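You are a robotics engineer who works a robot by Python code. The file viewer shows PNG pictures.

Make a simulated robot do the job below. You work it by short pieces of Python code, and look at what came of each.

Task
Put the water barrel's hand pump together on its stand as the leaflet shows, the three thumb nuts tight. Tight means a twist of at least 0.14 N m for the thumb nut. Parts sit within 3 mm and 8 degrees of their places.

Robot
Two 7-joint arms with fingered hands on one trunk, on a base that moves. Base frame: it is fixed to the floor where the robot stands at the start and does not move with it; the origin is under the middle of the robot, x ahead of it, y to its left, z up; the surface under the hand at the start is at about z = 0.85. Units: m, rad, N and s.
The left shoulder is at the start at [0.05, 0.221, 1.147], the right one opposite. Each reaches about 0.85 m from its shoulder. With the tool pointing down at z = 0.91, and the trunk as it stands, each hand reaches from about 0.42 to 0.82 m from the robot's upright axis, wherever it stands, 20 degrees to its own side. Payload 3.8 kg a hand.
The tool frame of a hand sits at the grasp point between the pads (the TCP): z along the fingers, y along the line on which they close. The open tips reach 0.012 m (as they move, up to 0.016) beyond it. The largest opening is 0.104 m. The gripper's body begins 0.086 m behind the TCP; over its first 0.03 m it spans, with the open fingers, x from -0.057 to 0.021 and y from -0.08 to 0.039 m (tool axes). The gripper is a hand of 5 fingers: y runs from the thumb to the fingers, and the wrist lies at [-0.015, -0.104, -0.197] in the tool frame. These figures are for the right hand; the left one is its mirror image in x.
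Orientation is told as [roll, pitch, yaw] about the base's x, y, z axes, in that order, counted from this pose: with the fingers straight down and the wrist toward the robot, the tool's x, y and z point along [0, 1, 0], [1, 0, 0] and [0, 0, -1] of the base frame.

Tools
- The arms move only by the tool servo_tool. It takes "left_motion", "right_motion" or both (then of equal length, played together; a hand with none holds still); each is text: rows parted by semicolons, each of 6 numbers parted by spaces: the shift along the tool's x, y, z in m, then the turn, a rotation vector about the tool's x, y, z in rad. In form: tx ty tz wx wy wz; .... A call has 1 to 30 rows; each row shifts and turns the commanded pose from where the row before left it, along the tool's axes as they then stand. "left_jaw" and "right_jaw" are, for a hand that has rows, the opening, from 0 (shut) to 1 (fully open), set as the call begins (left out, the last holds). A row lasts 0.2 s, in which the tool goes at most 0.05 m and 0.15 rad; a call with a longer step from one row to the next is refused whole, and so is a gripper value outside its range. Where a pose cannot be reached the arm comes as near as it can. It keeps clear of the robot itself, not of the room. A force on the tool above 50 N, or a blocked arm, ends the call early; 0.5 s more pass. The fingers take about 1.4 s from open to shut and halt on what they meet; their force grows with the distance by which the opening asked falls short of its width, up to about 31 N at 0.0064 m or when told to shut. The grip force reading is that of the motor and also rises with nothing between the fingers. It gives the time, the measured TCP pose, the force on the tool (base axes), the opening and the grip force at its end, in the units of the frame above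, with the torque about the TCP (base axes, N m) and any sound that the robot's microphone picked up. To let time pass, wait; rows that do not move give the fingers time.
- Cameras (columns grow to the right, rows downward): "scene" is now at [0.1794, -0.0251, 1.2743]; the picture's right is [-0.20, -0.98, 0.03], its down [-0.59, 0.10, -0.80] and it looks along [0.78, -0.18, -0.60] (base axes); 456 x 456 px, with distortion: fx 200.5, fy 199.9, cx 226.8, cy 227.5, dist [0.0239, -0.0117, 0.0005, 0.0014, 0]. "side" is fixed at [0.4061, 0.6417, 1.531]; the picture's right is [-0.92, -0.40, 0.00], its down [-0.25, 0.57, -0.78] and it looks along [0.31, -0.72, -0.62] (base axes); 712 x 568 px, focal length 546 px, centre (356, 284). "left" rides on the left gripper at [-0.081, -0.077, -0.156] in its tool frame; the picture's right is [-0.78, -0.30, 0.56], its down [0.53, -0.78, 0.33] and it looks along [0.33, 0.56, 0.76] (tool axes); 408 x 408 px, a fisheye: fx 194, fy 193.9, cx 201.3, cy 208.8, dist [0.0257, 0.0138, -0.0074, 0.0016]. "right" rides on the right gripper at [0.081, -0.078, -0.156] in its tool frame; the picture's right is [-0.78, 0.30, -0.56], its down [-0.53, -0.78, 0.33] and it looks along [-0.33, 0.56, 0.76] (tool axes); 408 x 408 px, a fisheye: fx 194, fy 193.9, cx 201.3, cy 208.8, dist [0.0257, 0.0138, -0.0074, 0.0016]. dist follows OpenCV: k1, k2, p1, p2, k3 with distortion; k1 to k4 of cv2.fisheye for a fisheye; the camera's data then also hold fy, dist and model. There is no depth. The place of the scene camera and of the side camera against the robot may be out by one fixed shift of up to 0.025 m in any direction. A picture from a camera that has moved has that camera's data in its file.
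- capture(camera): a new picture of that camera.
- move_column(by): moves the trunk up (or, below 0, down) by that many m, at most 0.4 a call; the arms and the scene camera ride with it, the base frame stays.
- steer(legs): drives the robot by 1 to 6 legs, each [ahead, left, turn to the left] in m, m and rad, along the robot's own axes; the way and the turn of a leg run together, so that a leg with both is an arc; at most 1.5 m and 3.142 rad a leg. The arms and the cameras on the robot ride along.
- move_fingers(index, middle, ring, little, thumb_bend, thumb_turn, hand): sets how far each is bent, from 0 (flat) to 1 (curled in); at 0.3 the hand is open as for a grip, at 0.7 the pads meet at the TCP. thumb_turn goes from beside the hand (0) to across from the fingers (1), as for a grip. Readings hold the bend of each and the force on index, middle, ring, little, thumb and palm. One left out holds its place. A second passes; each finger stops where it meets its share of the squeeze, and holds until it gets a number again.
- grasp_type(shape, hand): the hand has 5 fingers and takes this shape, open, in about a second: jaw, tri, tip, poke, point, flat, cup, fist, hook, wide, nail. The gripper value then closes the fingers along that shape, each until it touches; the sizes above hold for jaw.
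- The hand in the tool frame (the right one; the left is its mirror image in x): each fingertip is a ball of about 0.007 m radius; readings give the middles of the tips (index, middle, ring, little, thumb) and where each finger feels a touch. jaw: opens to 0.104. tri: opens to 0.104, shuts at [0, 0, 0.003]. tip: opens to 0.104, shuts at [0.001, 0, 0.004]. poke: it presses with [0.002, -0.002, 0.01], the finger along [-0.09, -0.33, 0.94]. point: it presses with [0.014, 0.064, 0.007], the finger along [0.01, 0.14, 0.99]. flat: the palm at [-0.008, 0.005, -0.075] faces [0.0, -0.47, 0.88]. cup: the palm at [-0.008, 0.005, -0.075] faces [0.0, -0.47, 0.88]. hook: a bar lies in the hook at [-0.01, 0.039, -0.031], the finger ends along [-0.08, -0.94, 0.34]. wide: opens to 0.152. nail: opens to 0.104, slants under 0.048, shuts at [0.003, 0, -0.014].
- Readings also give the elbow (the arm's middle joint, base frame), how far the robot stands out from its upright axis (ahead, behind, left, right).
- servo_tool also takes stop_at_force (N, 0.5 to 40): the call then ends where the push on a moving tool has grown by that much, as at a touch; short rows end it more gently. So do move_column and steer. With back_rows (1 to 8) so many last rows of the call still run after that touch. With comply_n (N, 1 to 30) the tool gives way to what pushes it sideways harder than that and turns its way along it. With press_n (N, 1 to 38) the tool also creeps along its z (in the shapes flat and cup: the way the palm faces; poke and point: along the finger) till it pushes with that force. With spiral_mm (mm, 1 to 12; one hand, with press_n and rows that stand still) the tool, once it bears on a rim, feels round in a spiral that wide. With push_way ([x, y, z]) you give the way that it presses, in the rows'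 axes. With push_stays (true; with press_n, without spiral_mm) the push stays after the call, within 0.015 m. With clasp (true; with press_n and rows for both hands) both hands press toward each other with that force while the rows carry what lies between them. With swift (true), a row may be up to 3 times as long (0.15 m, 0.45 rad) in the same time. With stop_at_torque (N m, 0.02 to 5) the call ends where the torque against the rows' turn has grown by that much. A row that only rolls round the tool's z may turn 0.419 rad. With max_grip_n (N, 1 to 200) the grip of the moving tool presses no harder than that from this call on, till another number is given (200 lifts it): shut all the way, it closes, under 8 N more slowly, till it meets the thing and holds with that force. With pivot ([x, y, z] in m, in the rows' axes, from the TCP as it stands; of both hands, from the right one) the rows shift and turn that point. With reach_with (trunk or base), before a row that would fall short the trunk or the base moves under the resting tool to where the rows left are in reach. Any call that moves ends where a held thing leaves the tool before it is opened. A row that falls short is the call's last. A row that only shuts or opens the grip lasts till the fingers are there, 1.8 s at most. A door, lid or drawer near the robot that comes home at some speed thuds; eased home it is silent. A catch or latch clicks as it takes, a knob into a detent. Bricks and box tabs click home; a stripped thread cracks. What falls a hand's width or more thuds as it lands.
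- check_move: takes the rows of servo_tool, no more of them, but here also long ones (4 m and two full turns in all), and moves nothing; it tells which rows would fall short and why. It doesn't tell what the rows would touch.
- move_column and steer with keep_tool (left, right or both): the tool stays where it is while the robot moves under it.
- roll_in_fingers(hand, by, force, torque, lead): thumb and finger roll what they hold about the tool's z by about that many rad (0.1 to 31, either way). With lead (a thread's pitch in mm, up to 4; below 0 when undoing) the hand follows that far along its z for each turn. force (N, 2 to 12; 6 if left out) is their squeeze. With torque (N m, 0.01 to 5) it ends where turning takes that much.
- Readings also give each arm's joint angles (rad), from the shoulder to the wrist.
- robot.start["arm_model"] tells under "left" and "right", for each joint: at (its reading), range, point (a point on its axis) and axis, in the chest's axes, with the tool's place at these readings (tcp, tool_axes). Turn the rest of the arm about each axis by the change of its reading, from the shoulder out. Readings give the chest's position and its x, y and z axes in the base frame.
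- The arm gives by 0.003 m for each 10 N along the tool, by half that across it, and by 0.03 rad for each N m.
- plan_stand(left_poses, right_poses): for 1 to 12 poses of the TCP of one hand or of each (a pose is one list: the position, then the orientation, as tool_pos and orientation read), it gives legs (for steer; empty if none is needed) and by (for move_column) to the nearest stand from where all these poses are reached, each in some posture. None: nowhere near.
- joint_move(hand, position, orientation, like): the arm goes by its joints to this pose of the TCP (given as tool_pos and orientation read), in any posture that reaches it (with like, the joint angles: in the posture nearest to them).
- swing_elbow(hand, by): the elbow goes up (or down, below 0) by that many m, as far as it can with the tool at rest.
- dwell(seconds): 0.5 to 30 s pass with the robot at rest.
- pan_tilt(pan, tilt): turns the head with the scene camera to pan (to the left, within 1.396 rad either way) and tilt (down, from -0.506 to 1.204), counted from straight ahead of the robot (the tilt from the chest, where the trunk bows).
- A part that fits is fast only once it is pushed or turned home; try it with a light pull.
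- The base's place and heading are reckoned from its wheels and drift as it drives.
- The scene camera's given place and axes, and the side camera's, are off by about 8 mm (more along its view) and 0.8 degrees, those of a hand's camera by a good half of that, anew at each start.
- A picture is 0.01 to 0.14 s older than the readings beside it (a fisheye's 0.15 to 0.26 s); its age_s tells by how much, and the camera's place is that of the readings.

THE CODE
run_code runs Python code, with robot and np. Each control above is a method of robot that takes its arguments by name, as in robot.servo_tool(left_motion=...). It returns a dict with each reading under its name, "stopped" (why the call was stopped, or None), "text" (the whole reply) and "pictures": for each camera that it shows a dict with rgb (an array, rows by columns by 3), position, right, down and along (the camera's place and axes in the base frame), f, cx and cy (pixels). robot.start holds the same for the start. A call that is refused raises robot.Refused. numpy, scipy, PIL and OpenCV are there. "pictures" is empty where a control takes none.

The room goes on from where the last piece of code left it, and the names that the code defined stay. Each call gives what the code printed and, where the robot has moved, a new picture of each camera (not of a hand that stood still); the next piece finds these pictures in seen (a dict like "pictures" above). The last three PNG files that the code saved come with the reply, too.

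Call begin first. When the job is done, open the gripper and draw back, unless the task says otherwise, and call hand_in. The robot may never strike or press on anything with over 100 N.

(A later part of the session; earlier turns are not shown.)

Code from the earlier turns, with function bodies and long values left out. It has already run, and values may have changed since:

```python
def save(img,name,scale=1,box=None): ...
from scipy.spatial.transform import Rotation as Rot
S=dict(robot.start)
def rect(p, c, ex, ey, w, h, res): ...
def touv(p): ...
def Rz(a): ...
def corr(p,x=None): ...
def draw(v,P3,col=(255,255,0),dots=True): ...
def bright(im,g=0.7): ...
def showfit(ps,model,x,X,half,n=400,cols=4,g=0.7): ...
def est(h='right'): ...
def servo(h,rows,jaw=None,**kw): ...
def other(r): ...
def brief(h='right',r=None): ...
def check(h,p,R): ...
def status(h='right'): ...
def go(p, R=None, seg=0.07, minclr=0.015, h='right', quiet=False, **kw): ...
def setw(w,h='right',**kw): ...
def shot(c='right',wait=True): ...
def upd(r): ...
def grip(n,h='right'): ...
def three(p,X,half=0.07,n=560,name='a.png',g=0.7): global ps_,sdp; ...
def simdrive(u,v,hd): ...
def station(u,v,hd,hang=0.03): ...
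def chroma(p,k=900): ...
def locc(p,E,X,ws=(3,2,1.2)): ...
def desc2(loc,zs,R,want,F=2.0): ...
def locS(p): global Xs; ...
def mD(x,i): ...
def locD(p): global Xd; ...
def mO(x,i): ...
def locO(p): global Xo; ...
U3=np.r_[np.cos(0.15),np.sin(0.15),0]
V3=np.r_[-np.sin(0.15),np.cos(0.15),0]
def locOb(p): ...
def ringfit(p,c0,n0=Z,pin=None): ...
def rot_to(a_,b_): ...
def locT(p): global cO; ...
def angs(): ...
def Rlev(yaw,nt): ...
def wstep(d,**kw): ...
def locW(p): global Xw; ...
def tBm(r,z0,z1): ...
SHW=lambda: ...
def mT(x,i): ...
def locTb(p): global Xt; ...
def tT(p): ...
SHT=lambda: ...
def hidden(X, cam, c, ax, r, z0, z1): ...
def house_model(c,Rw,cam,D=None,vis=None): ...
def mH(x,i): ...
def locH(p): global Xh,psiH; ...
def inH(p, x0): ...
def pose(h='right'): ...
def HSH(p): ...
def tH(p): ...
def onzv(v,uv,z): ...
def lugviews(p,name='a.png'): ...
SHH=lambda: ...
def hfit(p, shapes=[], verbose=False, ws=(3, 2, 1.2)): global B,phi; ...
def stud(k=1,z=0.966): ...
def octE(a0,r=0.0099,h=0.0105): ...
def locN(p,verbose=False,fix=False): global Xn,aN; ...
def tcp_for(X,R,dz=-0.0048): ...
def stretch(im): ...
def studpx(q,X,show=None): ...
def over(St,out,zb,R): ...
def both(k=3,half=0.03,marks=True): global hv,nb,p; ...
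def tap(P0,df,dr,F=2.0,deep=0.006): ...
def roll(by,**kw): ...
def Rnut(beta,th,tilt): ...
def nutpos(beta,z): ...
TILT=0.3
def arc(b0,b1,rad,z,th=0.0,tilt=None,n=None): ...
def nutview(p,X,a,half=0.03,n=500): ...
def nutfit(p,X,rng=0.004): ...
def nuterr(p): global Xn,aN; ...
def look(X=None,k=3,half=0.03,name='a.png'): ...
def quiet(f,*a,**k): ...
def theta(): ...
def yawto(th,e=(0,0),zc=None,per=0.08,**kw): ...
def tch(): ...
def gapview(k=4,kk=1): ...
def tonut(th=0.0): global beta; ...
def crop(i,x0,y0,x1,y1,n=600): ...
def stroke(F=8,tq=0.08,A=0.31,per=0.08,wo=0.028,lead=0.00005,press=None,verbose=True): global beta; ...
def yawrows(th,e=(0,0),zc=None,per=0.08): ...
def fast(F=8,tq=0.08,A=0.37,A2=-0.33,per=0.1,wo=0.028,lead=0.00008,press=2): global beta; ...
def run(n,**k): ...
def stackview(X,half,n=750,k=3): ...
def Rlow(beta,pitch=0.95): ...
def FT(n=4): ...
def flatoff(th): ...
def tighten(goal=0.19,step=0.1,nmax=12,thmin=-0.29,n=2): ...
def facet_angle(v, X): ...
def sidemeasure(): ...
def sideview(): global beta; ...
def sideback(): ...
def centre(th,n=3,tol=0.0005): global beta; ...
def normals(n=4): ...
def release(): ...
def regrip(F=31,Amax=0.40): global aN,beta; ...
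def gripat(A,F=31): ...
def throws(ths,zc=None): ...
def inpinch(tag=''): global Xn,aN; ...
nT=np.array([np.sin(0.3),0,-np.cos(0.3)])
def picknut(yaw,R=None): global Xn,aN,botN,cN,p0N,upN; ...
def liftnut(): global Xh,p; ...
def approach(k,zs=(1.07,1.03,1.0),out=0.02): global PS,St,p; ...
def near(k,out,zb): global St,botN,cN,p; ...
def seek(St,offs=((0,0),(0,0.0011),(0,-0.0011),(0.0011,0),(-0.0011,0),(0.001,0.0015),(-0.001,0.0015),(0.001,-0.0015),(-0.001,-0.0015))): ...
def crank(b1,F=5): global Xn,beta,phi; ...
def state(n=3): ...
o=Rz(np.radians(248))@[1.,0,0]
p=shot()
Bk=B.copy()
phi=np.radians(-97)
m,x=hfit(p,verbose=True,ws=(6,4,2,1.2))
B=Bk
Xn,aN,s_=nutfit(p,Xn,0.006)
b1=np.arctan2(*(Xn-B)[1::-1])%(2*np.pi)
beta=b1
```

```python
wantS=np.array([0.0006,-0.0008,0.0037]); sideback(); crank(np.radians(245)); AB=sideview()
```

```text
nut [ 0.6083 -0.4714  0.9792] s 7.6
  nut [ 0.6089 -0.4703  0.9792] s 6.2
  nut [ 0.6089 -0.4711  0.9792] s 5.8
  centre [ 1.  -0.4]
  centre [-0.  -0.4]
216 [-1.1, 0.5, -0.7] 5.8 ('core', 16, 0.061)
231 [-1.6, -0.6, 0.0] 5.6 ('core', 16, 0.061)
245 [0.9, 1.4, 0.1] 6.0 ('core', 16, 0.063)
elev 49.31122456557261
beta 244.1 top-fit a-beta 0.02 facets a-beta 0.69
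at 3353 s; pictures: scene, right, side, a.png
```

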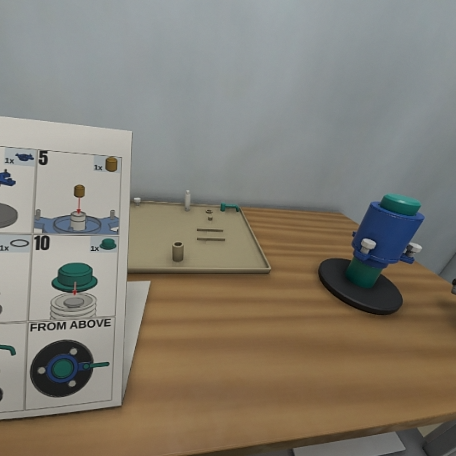

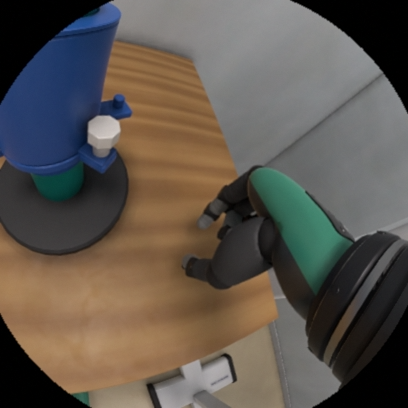

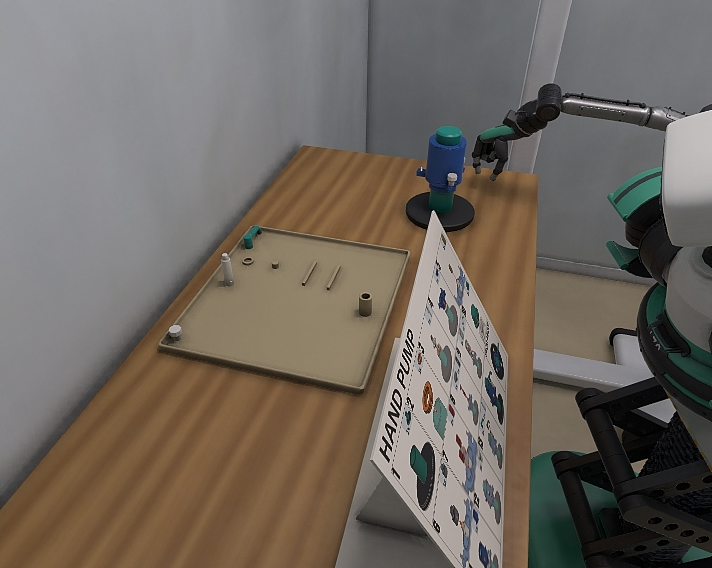

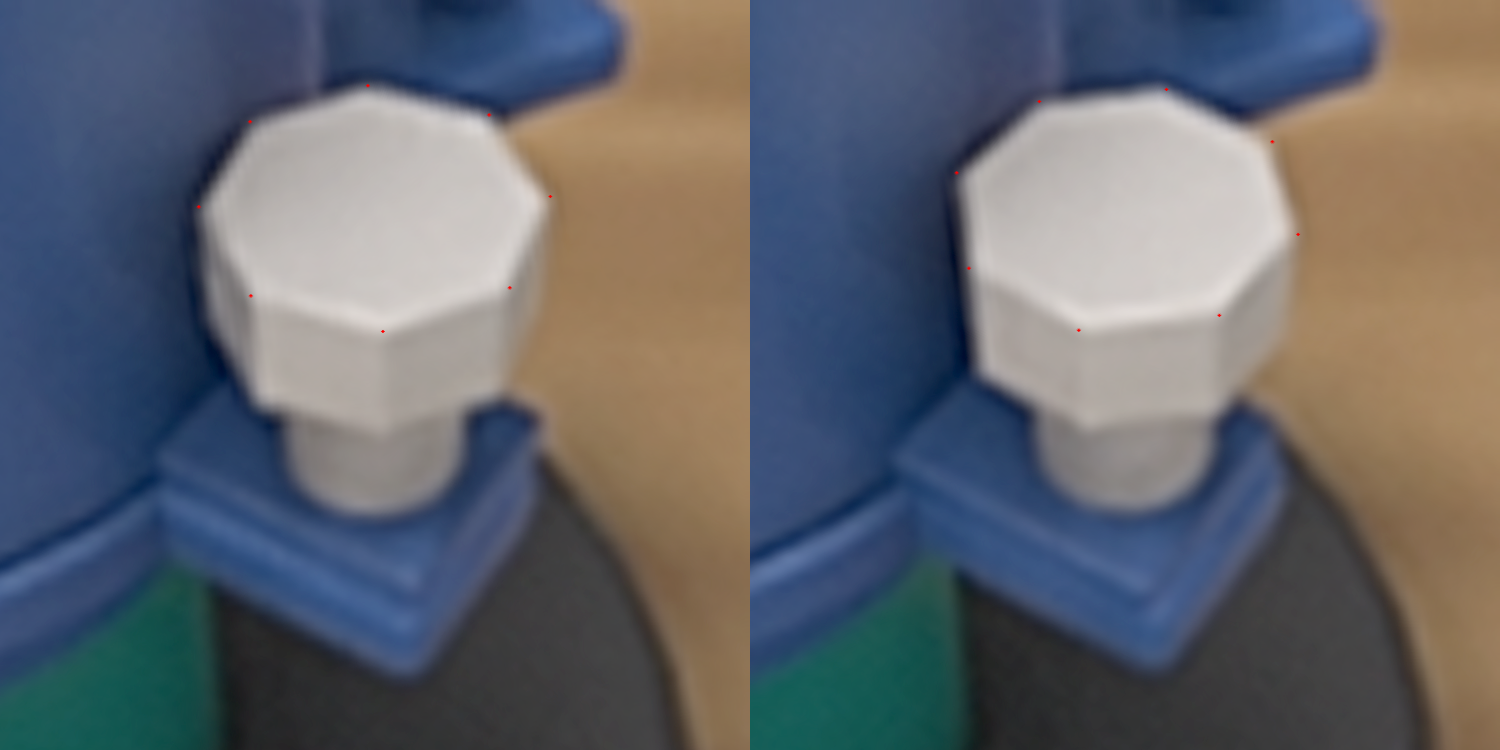

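```python
WT=np.array([-0.0003,-0.0003,0.0037])
def centre2(th,n=6,tol=0.00045):
    global beta
    zc=Xn[2]-0.0048; quiet(yawto,th,zc=zc,per=0.08)
    for i in range(n):
        p=shot(); e,s_=nuterr(p)
        if s_<3 or np.hypot(*e)>0.007: raise RuntimeError('lost')
        beta=np.arctan2(*(Xn-B)[1::-1])%(2*np.pi); xh=p['R'][:2,0]/np.linalg.norm(p['R'][:2,0]); ex=e@xh; ey=e@p['R'][:2,1]; dz=(p['tcp']+p['R']@wantS)[2]-zc
        print('  centre x %.1f y %.1f z %.1f'%(ex*1e3,ey*1e3,dz*1e3),'ff',max(S['right_finger forces']))
        if abs(ex)<tol and abs(ey)<0.0012 and abs(dz)<0.0012: return True
        if i<n-1: quiet(yawto,th,e=e*(0.9 if np.hypot(*e)>0.0015 else 0.6),zc=zc)
    return False
def tstroke(th0,thmin=-0.38,goal=0.185,step=0.1):
    global wantS
    wantS=WT.copy(); quiet(setw,0.026,max_grip_n=8)
    if not centre2(th0): print('not centred'); return 'nc'
    quiet(grip,8); quiet(grip,31); Tn,Fr,Ft,Fz=state(2)
    if tch() is None: return 'slipped'
    fi0=S['right_finger forces'][0]; res='end'; Tm=0; log=[]
    while theta()>thmin+0.02:
        st=step if Tm<0.1 else 0.06
        r=quiet(yawto,max(theta()-st,thmin),per=0.05)
        if r.get('heard'): print('HEARD',r['heard']); res='heard'; break
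        Tn,Fr,Ft,Fz=state(1 if Tm<0.13 else 2); Tm=(Tn-Ft*0.0512)/2; log.append(Tm)
        if tch() is None: return 'slipped'
        if Tm>=goal: res='goal'; break
        if abs(Fr)>3.3: res='side'; break
    if res in('goal','end') and Tm>0.15: state(4)
    quiet(yawto,theta()+0.2,per=0.1); quiet(servo,'right',[np.zeros(6)]*2,jaw=0,max_grip_n=5); quiet(setw,0.028,max_grip_n=8); quiet(yawto,0.1,per=0.1,zc=Xn[2]-0.0048)
    return res,np.round(log,3)
wantS=np.array([0.0006,-0.0008,0.0037]); sideback()
res=tstroke(0.18); print(res)
if res not in('slipped',): AB=sideview()
```

```text
nut [ 0.635  -0.4996  0.9792] s 7.4
  nut [ 0.6347 -0.4994  0.9792] s 7.1
  nut [ 0.6353 -0.4992  0.9792] s 7.2
  centre x 1.9 y -1.2 z 0.4 ff 0.1
  centre x 0.4 y 0.2 z -0.2 ff 0.1
th 0.18 Tn -0.005 Fr 0.3 Ft 0.1 (-0.005) Fz 0.1 ff [28.8, 29.1] tips [[-0.1, 13.9, 3.4], [0.2, -14.1, 2.7]] touch [[1.3, 11.3, 3.8], [0.8, -9.2, 2.3]]
th 0.08 Tn 0.069 Fr 0.3 Ft -1.1 (0.054) Fz 0.3 ff [28.7, 30.1] tips [[-0.1, 13.9, 3.4], [-1.8, -13.2, 2.5]] touch [[0.7, 10.5, 3.8], [-1.1, -9.2, 3.0]]
th -0.02 Tn 0.128 Fr 0.1 Ft -1.8 (0.095) Fz -0.2 ff [28.3, 31.8] tips [[0.6, 14.1, 4.2], [-2.8, -12.9, 2.0]] touch [[-0.1, 10.8, 3.5], [-0.9, -9.0, 3.1]]
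th -0.08 Tn 0.168 Fr 0.0 Ft -2.3 (0.116) Fz 0.2 ff [28.6, 32.9] tips [[0.6, 14.1, 4.2], [-2.8, -12.9, 2.0]] touch [[0.4, 11.0, 3.9], [-0.6, -8.9, 3.0]]
th -0.14 Tn 0.216 Fr 0.6 Ft -4.3 (0.222) Fz 0.7 ff [28.8, 33.5] tips [[0.6, 14.1, 4.2], [-1.6, -13.7, 2.4]] touch [[0.3, 11.6, 3.4], [-2.0, -9.2, 2.9]]
th -0.14 Tn 0.145 Fr 1.8 Ft -3.0 (0.154) Fz 0.8 ff [0.0, 0.0] tips [[0.6, 6.1, 3.9], [3.9, -4.8, 2.0]] touch [None, None]
('goal', array([0.062, 0.112, 0.142, 0.219]))
elev 47.52379527448929
beta 244.2 top-fit a-beta 0.44 facets a-beta 0.21
at 3387 s; pictures: scene, side, a.png
```

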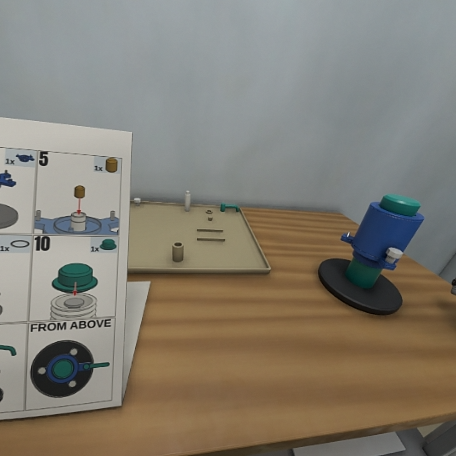

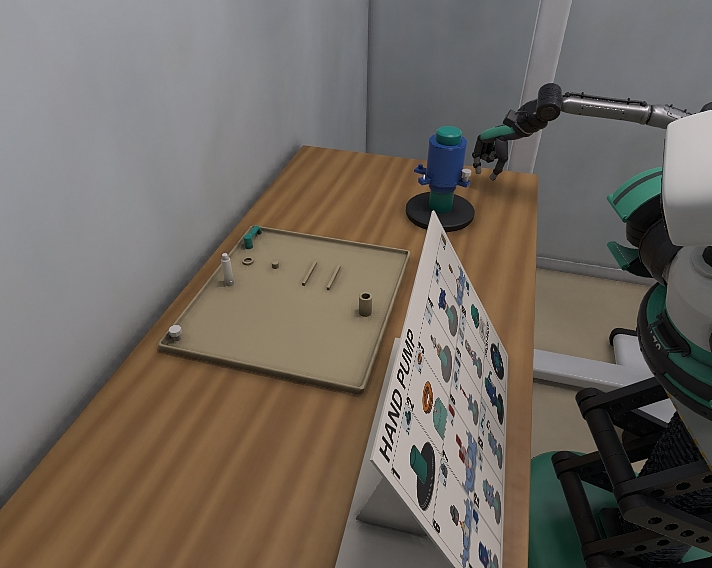

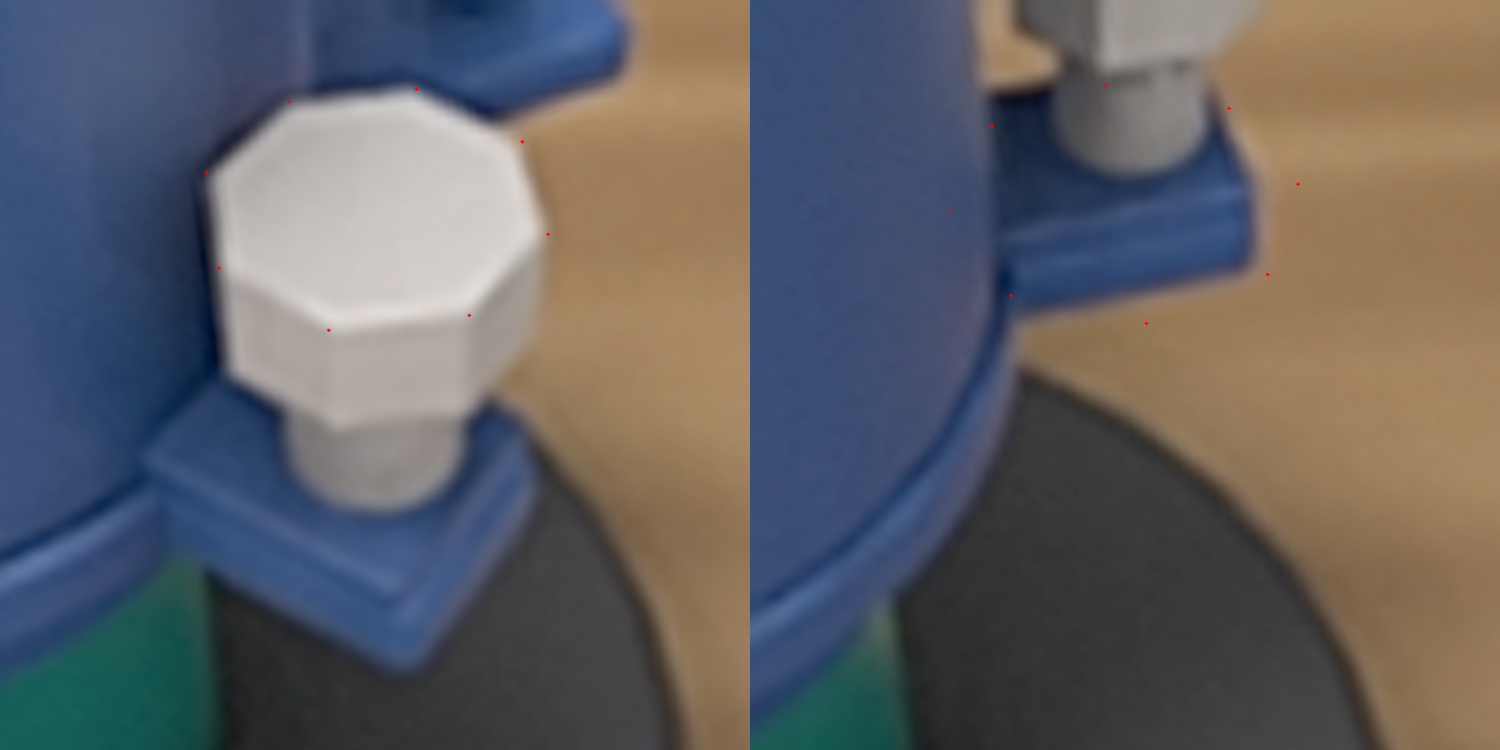

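```python
print('heard:',S.get('heard'))
o=Rz(beta)@[1.,0,0]; go(np.r_[B[:2],1.02]+o*0.10,Rnut(beta,0.0,TILT))
p=shot(); Bk=B.copy(); phi=np.radians(-5); m,x=hfit(p,verbose=True,ws=(8,6,4,2,1.2)); print(B,np.degrees(phi)); B=Bk
save(showfit([p],m,x,np.r_[B[:2],0.97],0.11,700),'a.png'); three(p,np.r_[B[:2],0.96],0.12,600,name='b.png')
```

```text
heard: snap
at [ 0.6129 -0.5426  1.0182] [ 0.3   -0.    -0.451] clr ('core', 17, 0.08) q [1.587, 2.293, -0.869, 2.002, 1.742, -1.237, 0.806]
fit [ 0.6577 -0.4514 -0.2761] n 37 med 0.17
[ 0.6577 -0.4514  0.9508] -15.816628951423795
at 3390 s; pictures: scene, right, side, a.png, b.png
```

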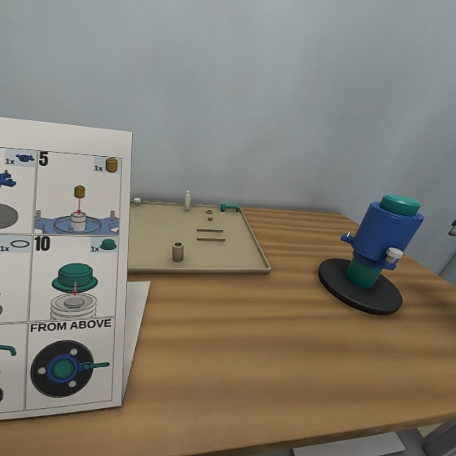

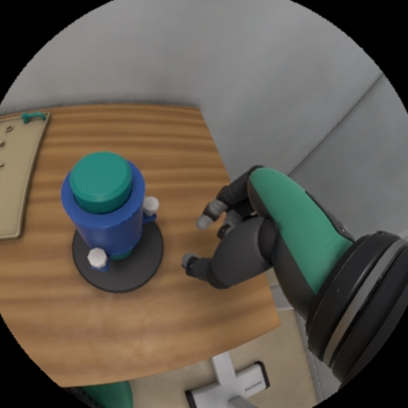

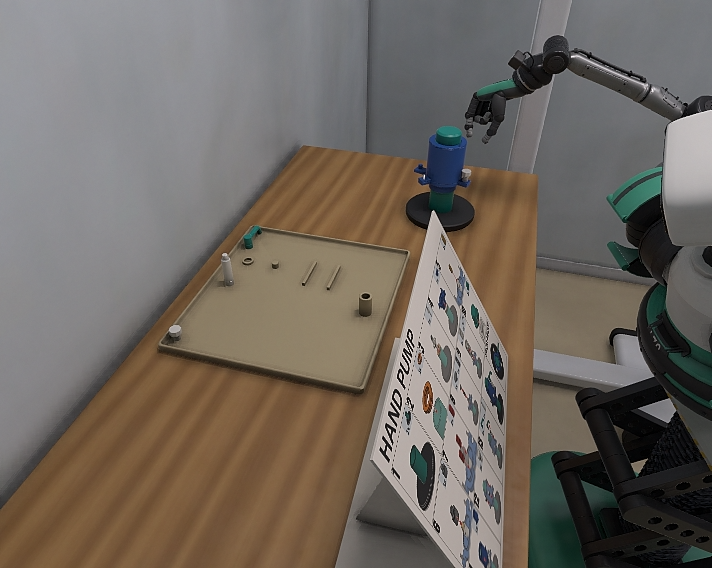

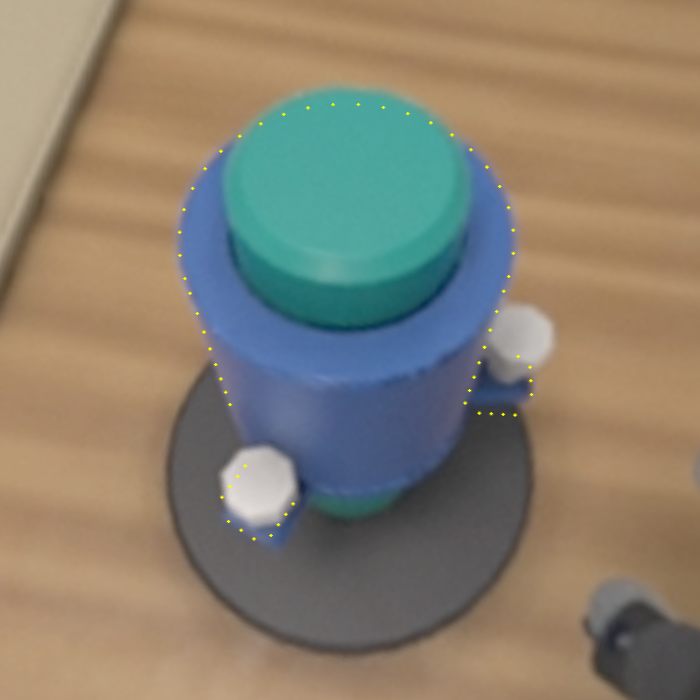

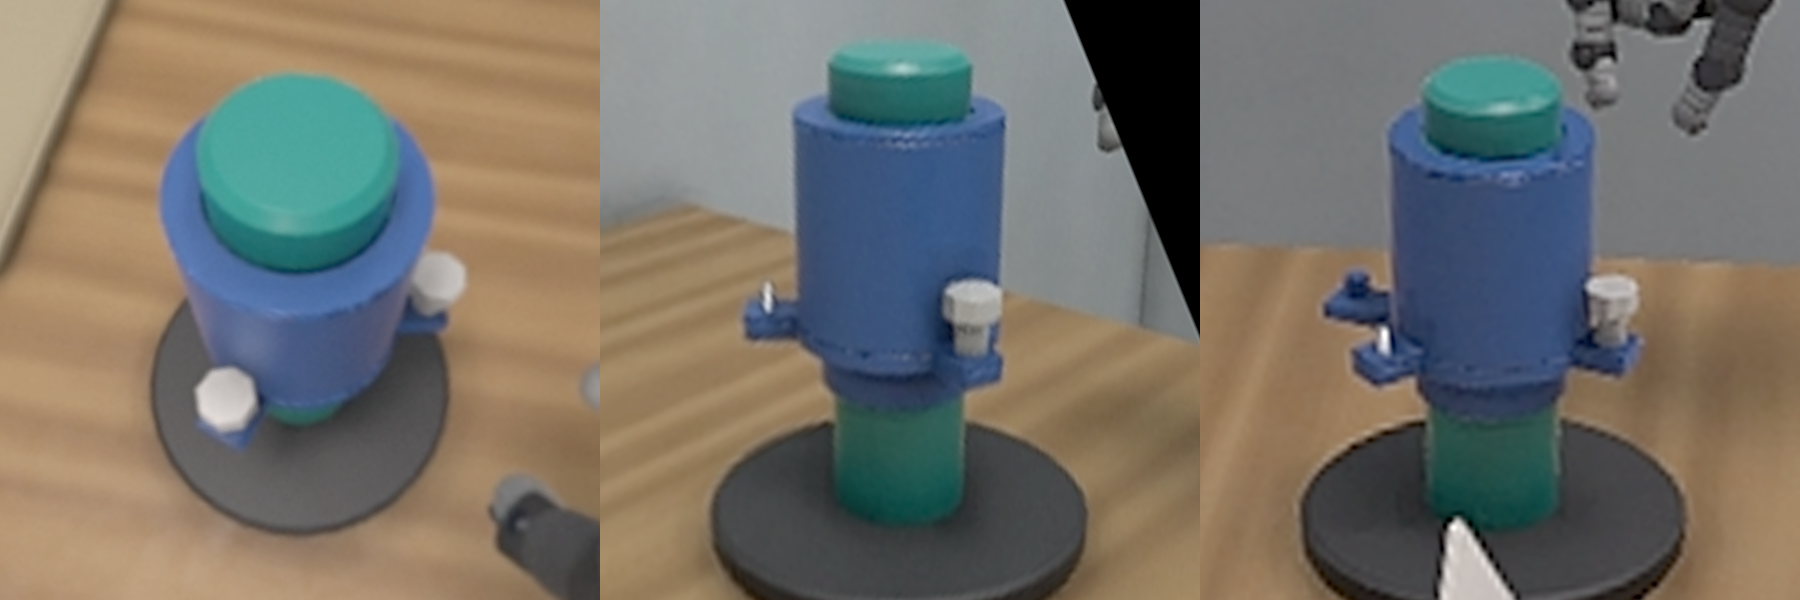

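```python
for bd in (175,185,195,305,315,325,335):
    b_=np.radians(bd); R_=Rnut(b_,0,0.3); print(bd,check('right',nutpos(b_,0.97)-R_@wantS,R_)[:50])
wantS=np.array([0.0006,-0.0008,0.0037]); b0=beta
Xn=np.r_[B[:2],0.9792]+Rz(np.radians(289))@[0.052,0,0]; Xn,aN,s_=nutfit(p,Xn,0.006); b1=np.arctan2(*(Xn-B)[1::-1])%(2*np.pi); print(Xn,s_,np.degrees(b1))
arc(b0,b1,0.075,1.015,0.0); beta=b1; phi=b1-np.radians(300); tonut(); crank(np.radians(245)); AB=sideview()
```

```text
175 every row is in reach
185 every row is in reach
195 every row is in reach
305 every row is in reach
315 every row is in reach
325 every row is in reach
335 every row is in reach
[ 0.6744 -0.5016  0.9792] 6.949485847022601 288.6017482848195
right q [1.593, 1.824, -0.813, 1.45, 1.979, -1.459, -0.079] elbow uv [ 0.219 -0.656] z 1.047 clr ('pole', 15, 0.08) chest z 1.025
  nut [ 0.6746 -0.5022  0.9792] s 7.4
  nut [ 0.6742 -0.5015  0.9792] s 6.1
  nut [ 0.6755 -0.5018  0.9792] s 6.1
  centre [-0.8  0.2]
  centre [0.8 0.2]
275 [-0.3, 0.2, 0.2] 5.3 ('core', 16, 0.058)
260 [0.3, 1.1, -0.2] 4.9 ('core', 16, 0.06)
245 [-0.6, -0.2, 0.1] 4.9 ('core', 16, 0.06)
elev 47.909069357607706
beta 245.3 top-fit a-beta 0.78 facets a-beta 0.67
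at 3419 s; pictures: scene, right, side, a.png
```

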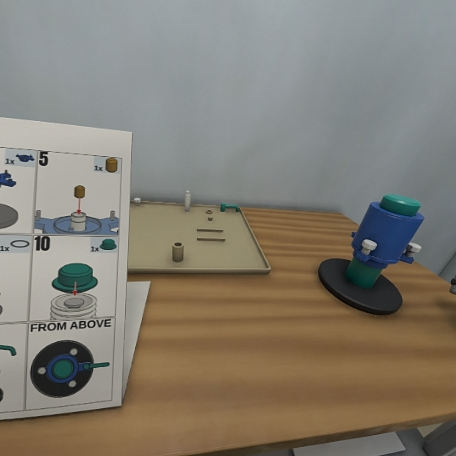

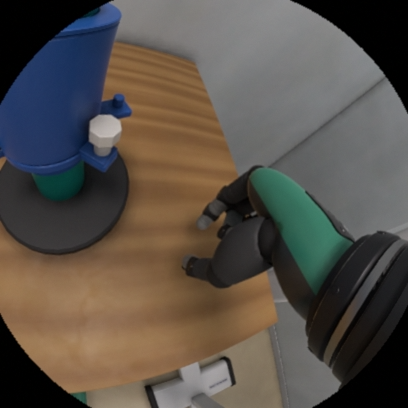

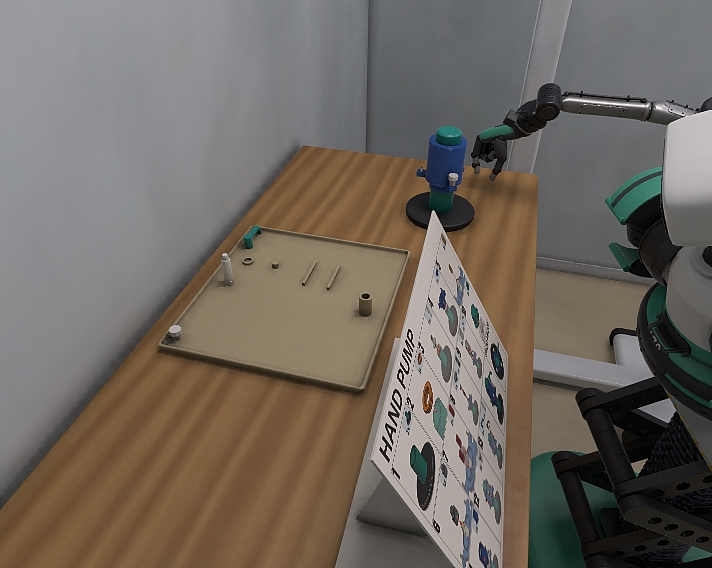

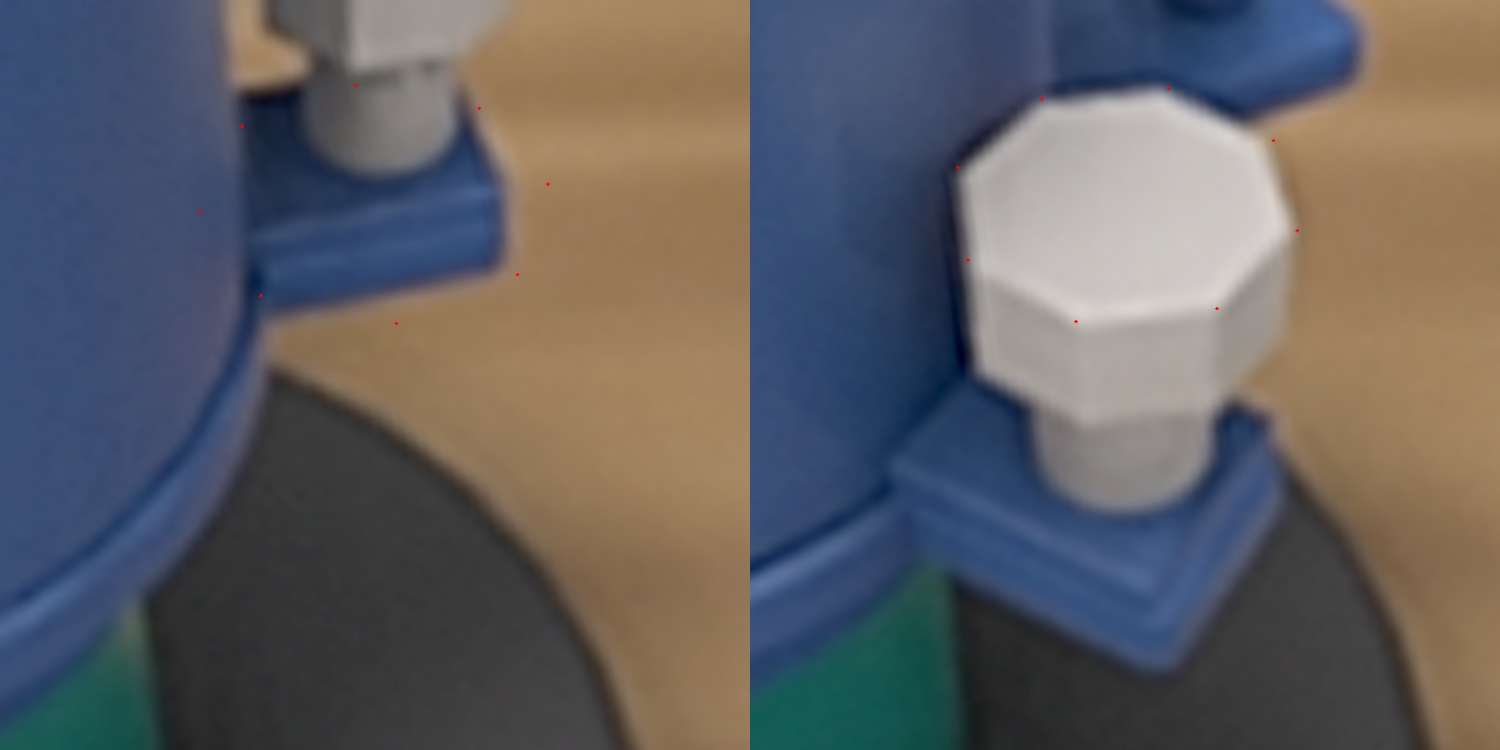

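```python
sideback(); crank(np.radians(177)); status()
o=Rz(beta)@[1.,0,0]; wstep([o*0.001+[0,0,0.004]]*4+[o*0.003+[0,0,0.008]]*4,stop_at_force=2)
p=shot(); Bk=B.copy(); phi=beta-np.radians(300); m,x=hfit(p,verbose=True,ws=(4,2,1.2)); print(B,np.degrees(phi)); B=Bk
pp,RR=est(); go([pp[0],pp[1],1.12],RR); status()
```

```text
nut [ 0.6358 -0.4992  0.9792] s 7.7
  nut [ 0.6357 -0.4996  0.9792] s 6.5
  nut [ 0.6353 -0.5005  0.9792] s 7.0
  centre [0.9 0.9]
  centre [0.3 0. ]
228 [1.1, -0.8, 2.1] 6.5 ('core', 16, 0.063)
211 [0.2, 1.1, -0.1] 6.0 ('core', 16, 0.061)
194 [0.2, 0.9, 0.5] 6.1 ('core', 16, 0.062)
177 [-0.4, 0.0, 2.0] 6.5 ('core', 16, 0.062)
right q [0.719, 2.231, -0.173, 2.218, 1.609, -1.778, 2.51] elbow uv [ 0.207 -0.603] z 1.185 clr ('core', 16, 0.062) chest z 1.0249
fit [ 0.6576 -0.4516 -2.1357] n 37 med 0.18
[ 0.6576 -0.4516  0.9508] -122.3678962850448
at [ 0.5879 -0.4517  1.1203] [ 0.298 -0.002 -1.617] clr ('core', 16, 0.137) q [0.71, 2.374, 0.089, 1.923, 1.775, -1.97, 2.225]
right q [0.71, 2.374, 0.089, 1.923, 1.775, -1.97, 2.225] elbow uv [ 0.187 -0.574] z 1.22 clr ('core', 16, 0.178) chest z 1.0249
at 3445 s; pictures: scene, right, side
```

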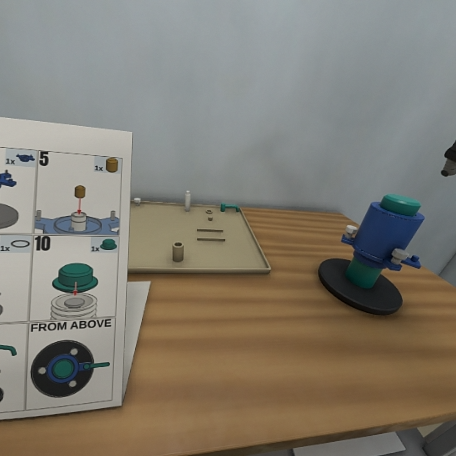

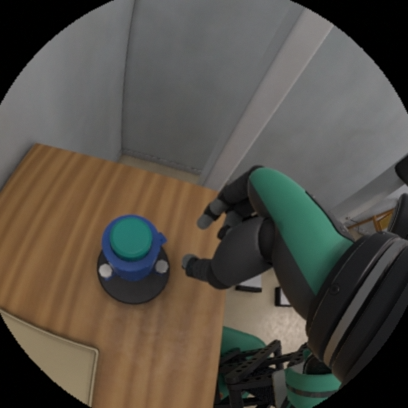

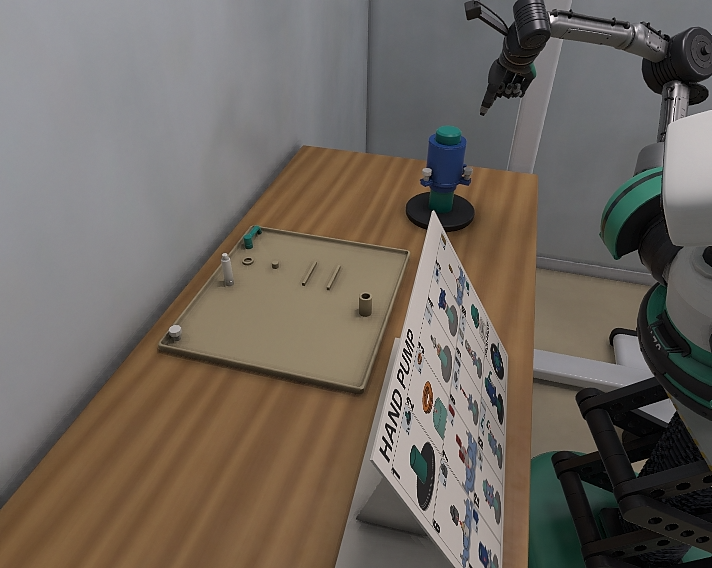

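```python
go([0.64,-0.40,1.125],Rlev(-0.6,nT)); go([0.70,-0.28,1.125],Rlev(0.25,np.array([0.1,0,-0.995]))); status()
print(simdrive(0.052,-0.135,45)); print(simdrive(0.058,-0.125,45))
```

```text
at [ 0.641  -0.3995  1.1241] [ 0.3    0.    -0.604] clr ('core', 16, 0.17) q [0.874, 2.039, 0.117, 1.913, 1.667, -1.625, 1.356]
at [ 0.7003 -0.2814  1.1248] [ 0.105 -0.007  0.249] clr ('core', 16, 0.169) q [0.232, 2.182, 0.539, 1.588, 2.007, -1.295, 0.522]
right q [0.232, 2.182, 0.539, 1.588, 2.007, -1.295, 0.522] elbow uv [ 0.286 -0.579] z 1.19 clr ('core', 16, 0.182) chest z 1.0247
(('board', 20, 0.069), array([0.6778, 0.0996, 1.1246]), np.float64(0.17638710453578973))
(('board', 20, 0.075), array([0.6822, 0.1104, 1.1246]), np.float64(0.17638710453578973))
at 3452 s; pictures: scene, right, side
```

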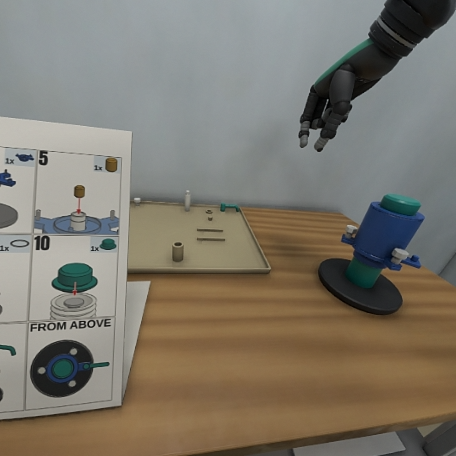

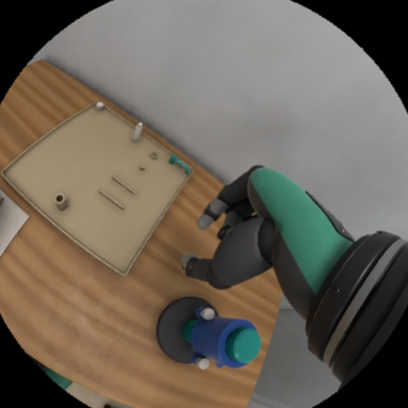

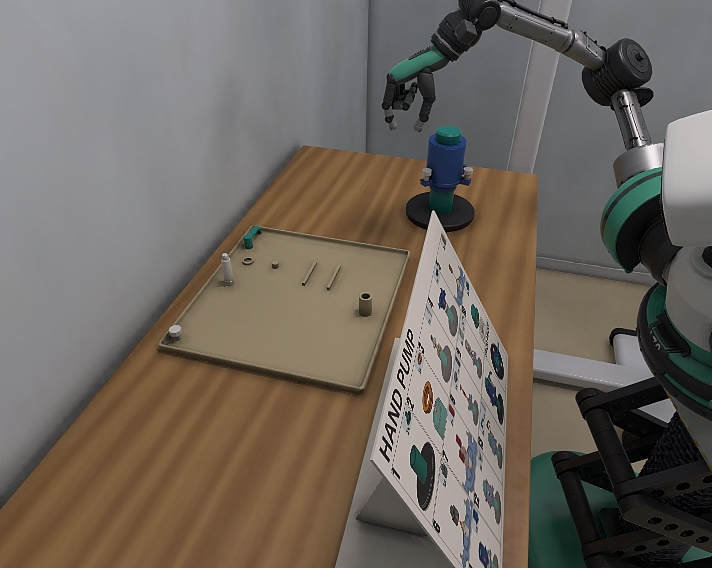

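```python
station(0.052,-0.135,45)
Xn=np.array([0.953,0.152,0.8805]); print(touv(Xn))
for yaw in (0.3,0.5,0.7,0.9,1.1):
    for tl in (0.12,0.3):
        for pit in (0.0,0.12):
            nt=np.array([np.sin(tl),0,-np.cos(tl)]); R_=Rlev(yaw,nt)@Rot.from_rotvec([-pit,0,0]).as_matrix()
            print(yaw,tl,pit,check('right',Xn+[0,0,-0.001],R_)[:150])
```

```text
sim ('board', 20, 0.069) tcp ends [0.6778 0.0996 1.1246] nearest pump 0.176
base [ 0.0536 -0.1314] 45.25803274229738 None [0.589, 0.339, 0.68, 0.526]
right q [0.232, 2.182, 0.538, 1.59, 2.005, -1.295, 0.524] elbow uv [ 0.47  -0.351] z 1.192 clr ('board', 20, 0.07) chest z 1.0263
[0.965  0.0078]
0.3 0.12 0.0 every row is in reach
0.3 0.12 0.12 every row is in reach
0.3 0.3 0.0 every row is in reach
0.3 0.3 0.12 every row is in reach
0.5 0.12 0.0 every row is in reach
0.5 0.12 0.12 every row is in reach
0.5 0.3 0.0 right hand would fall short: row 10 (row 10: the arm is stretched; short by 0.007 m and 0.0 rad; the last pose is in reach with the trunk moved by -0.
0.5 0.3 0.12 every row is in reach
0.7 0.12 0.0 right hand would fall short: row 10 (row 10: the arm is stretched; short by 0.019 m and 0.0 rad; the last pose is in reach with the trunk moved by -0.
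0.7 0.12 0.12 every row is in reach
0.7 0.3 0.0 right hand would fall short: row 10 (row 10: the arm is stretched; short by 0.034 m and 0.017 rad; no clear posture reaches the last pose from here; i
0.7 0.3 0.12 every row is in reach
0.9 0.12 0.0 right hand would fall short: row 10 (row 10: the arm is stretched; short by 0.039 m and 0.017 rad; no clear posture reaches the last pose from here; i
0.9 0.12 0.12 right hand would fall short: row 10 (row 10: the arm is stretched; short by 0.011 m and 0.0 rad; the last pose is in reach with the trunk moved by -0.
0.9 0.3 0.0 right hand would fall short: row 9, 10 (row 9: the arm is stretched; short by 0.024 m and 0.017 rad; no clear posture reaches the last pose from here;
0.9 0.3 0.12 right hand would fall short: row 10 (row 10: the arm is stretched; short by 0.032 m and 0.017 rad; no clear posture reaches the last pose from here; i
1.1 0.12 0.0 right hand would fall short: row 9, 10 (row 9: the arm is stretched; short by 0.026 m and 0.017 rad; no clear posture reaches the last pose from here;
1.1 0.12 0.12 right hand would fall short: row 10 (row 10: the arm is stretched; short by 0.039 m and 0.035 rad; no clear posture reaches the last pose from here; i
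1.1 0.3 0.0 right hand would fall short: row 8, 9, 10 (row 8: the arm is stretched; short by 0.012 m and 0.017 rad; no clear posture reaches the last pose from he
1.1 0.3 0.12 right hand would fall short: row 9, 10 (row 9: the arm is stretched; short by 0.025 m and 0.017 rad; no clear posture reaches the last pose from here;
at 3454 s; pictures: scene, right, left, side
```

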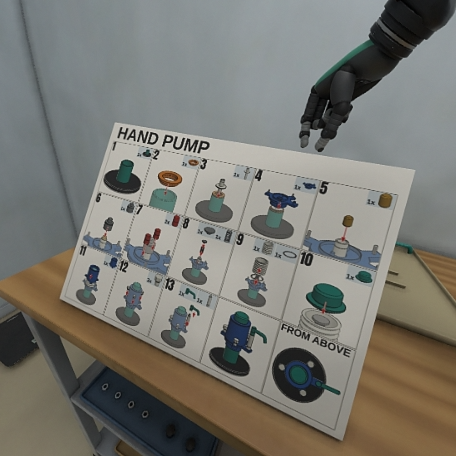

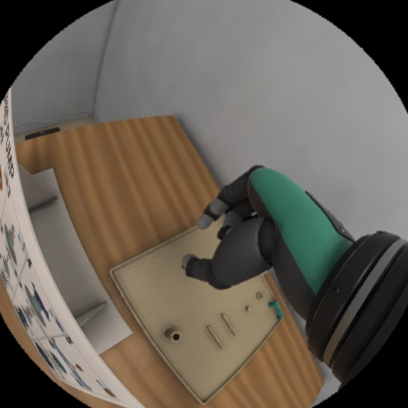

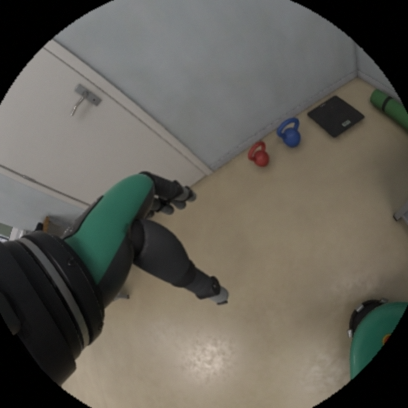

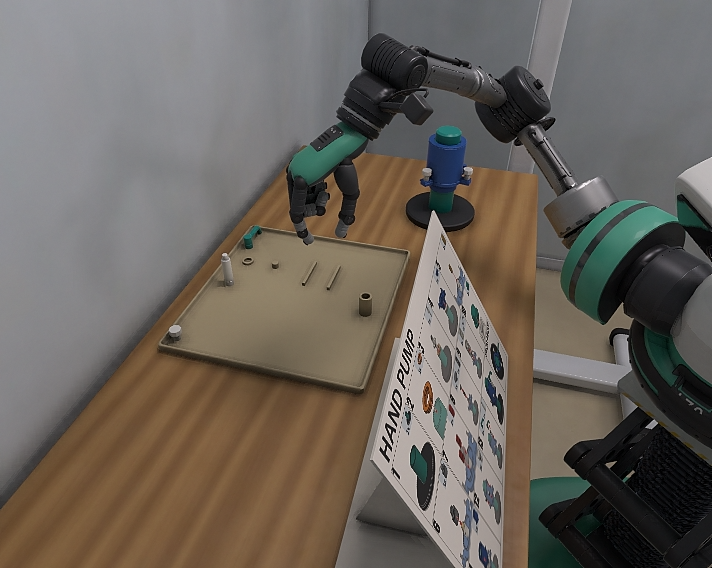

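```python
go([0.78,0.08,1.09],Rlev(0.6,nT)); status()
go([0.87,0.11,0.98],Rlev(0.4,nT)); status()
p=shot(); Xn,aN,s_=nutfit(p,Xn,0.012); print(Xn,aN,s_)
go(Xn+[-0.045,-0.05,0.02],Rlev(0.35,nT)); status()
p=shot(); Xn,aN,s_=nutfit(p,Xn,0.005); print(Xn,aN,s_)
v=stackview(Xn-[0,0,0.012],0.03); a3=facet_angle(v,Xn); print(a3)
for k in range(8):
    c=a3+np.pi/8+k*np.pi/4; draw(v,[Xn+[0.0107*np.cos(c),0.0107*np.sin(c),0]],(255,0,0))
save(v,'a.png')
```

```text
at [0.7796 0.0813 1.0906] [ 0.301 -0.003  0.598] clr ('board', 20, 0.109) q [0.129, 2.061, 0.485, 1.375, 2.004, -1.197, 0.494]
right q [0.129, 2.061, 0.485, 1.375, 2.004, -1.197, 0.494] elbow uv [ 0.494 -0.357] z 1.157 clr ('core', 6, 0.125) chest z 1.0263
at [0.8693 0.1103 0.9811] [0.302 0.002 0.402] clr ('wall', 19, 0.066) q [-0.244, 2.129, 0.475, 1.187, 2.002, -0.908, 0.567]
right q [-0.244, 2.129, 0.475, 1.187, 2.002, -0.908, 0.567] elbow uv [ 0.527 -0.309] z 1.141 clr ('wall', 19, 0.066) chest z 1.0263
[0.9494 0.1406 0.8805] 0.5743370581049393 3.6804980089672497
at [0.9048 0.0908 0.9004] [ 0.301 -0.006  0.351] clr ('wall', 19, 0.037) q [-0.393, 2.068, 0.456, 1.161, 1.981, -0.742, 0.562]
right q [-0.393, 2.068, 0.456, 1.161, 1.981, -0.742, 0.562] elbow uv [ 0.539 -0.31 ] z 1.112 clr ('wall', 19, 0.037) chest z 1.0264
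[0.951  0.1405 0.8805] 0.40178313658987763 7.162920544201247
elev 55.17345808953019
0.435
at 3464 s; pictures: scene, right, side, a.png
```

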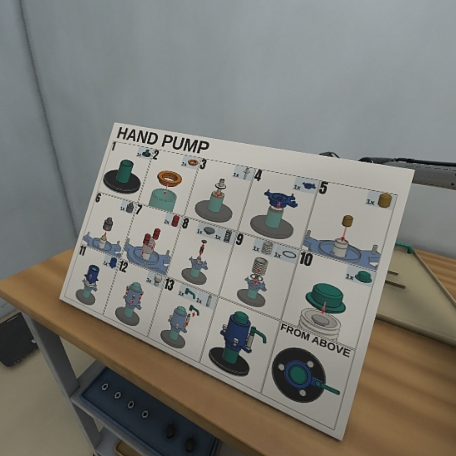

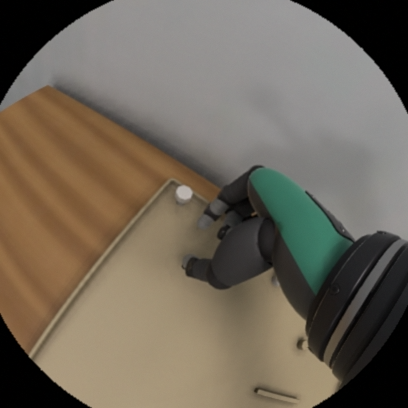

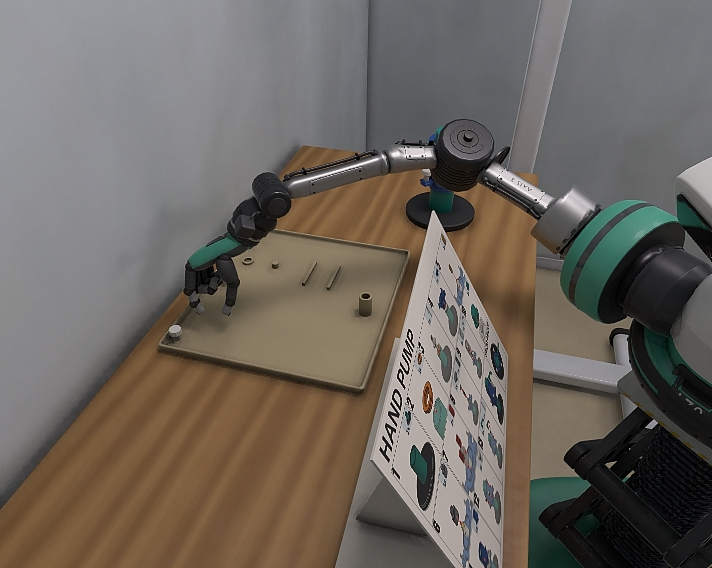

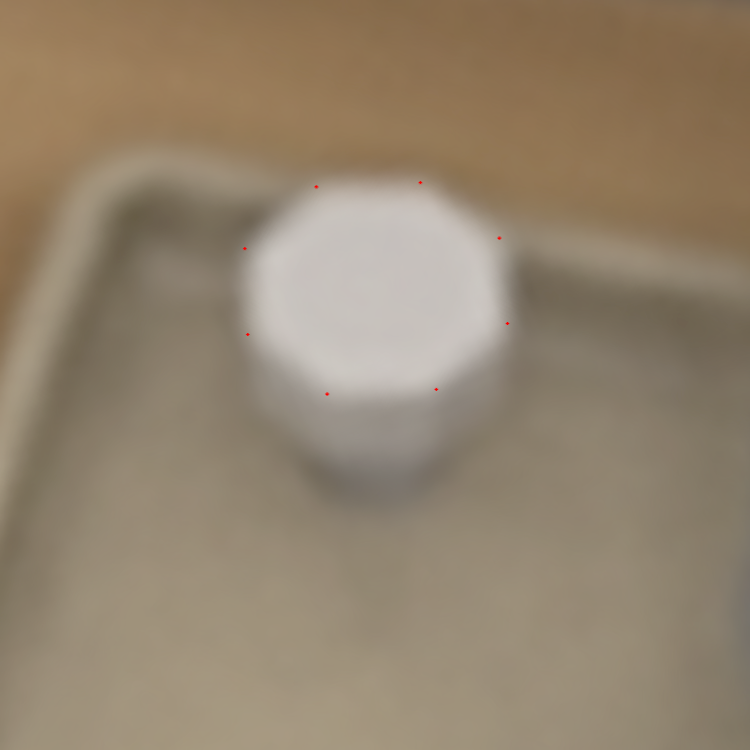

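```python
q=corr(shot())
def uvtop(q,c,z,size=0.3,res=0.0005):
    im=rect(q,np.r_[c[:2],z],-V3,-U3,size,size,res).copy(); n=im.shape[0]
    for k in range(-14,15): im[int((n-1)/2-k*0.01/res),::(6 if k%5 else 2)]=(255,255,0)
    return im
save(np.hstack([bright(uvtop(q,Xn,0.8515)),bright(uvtop(q,Xn,0.8665))]),'a.png'); print(touv(Xn))
```

```text
[ 0.9613 -0.0033]
at 3464 s; pictures: scene, side, a.png
```

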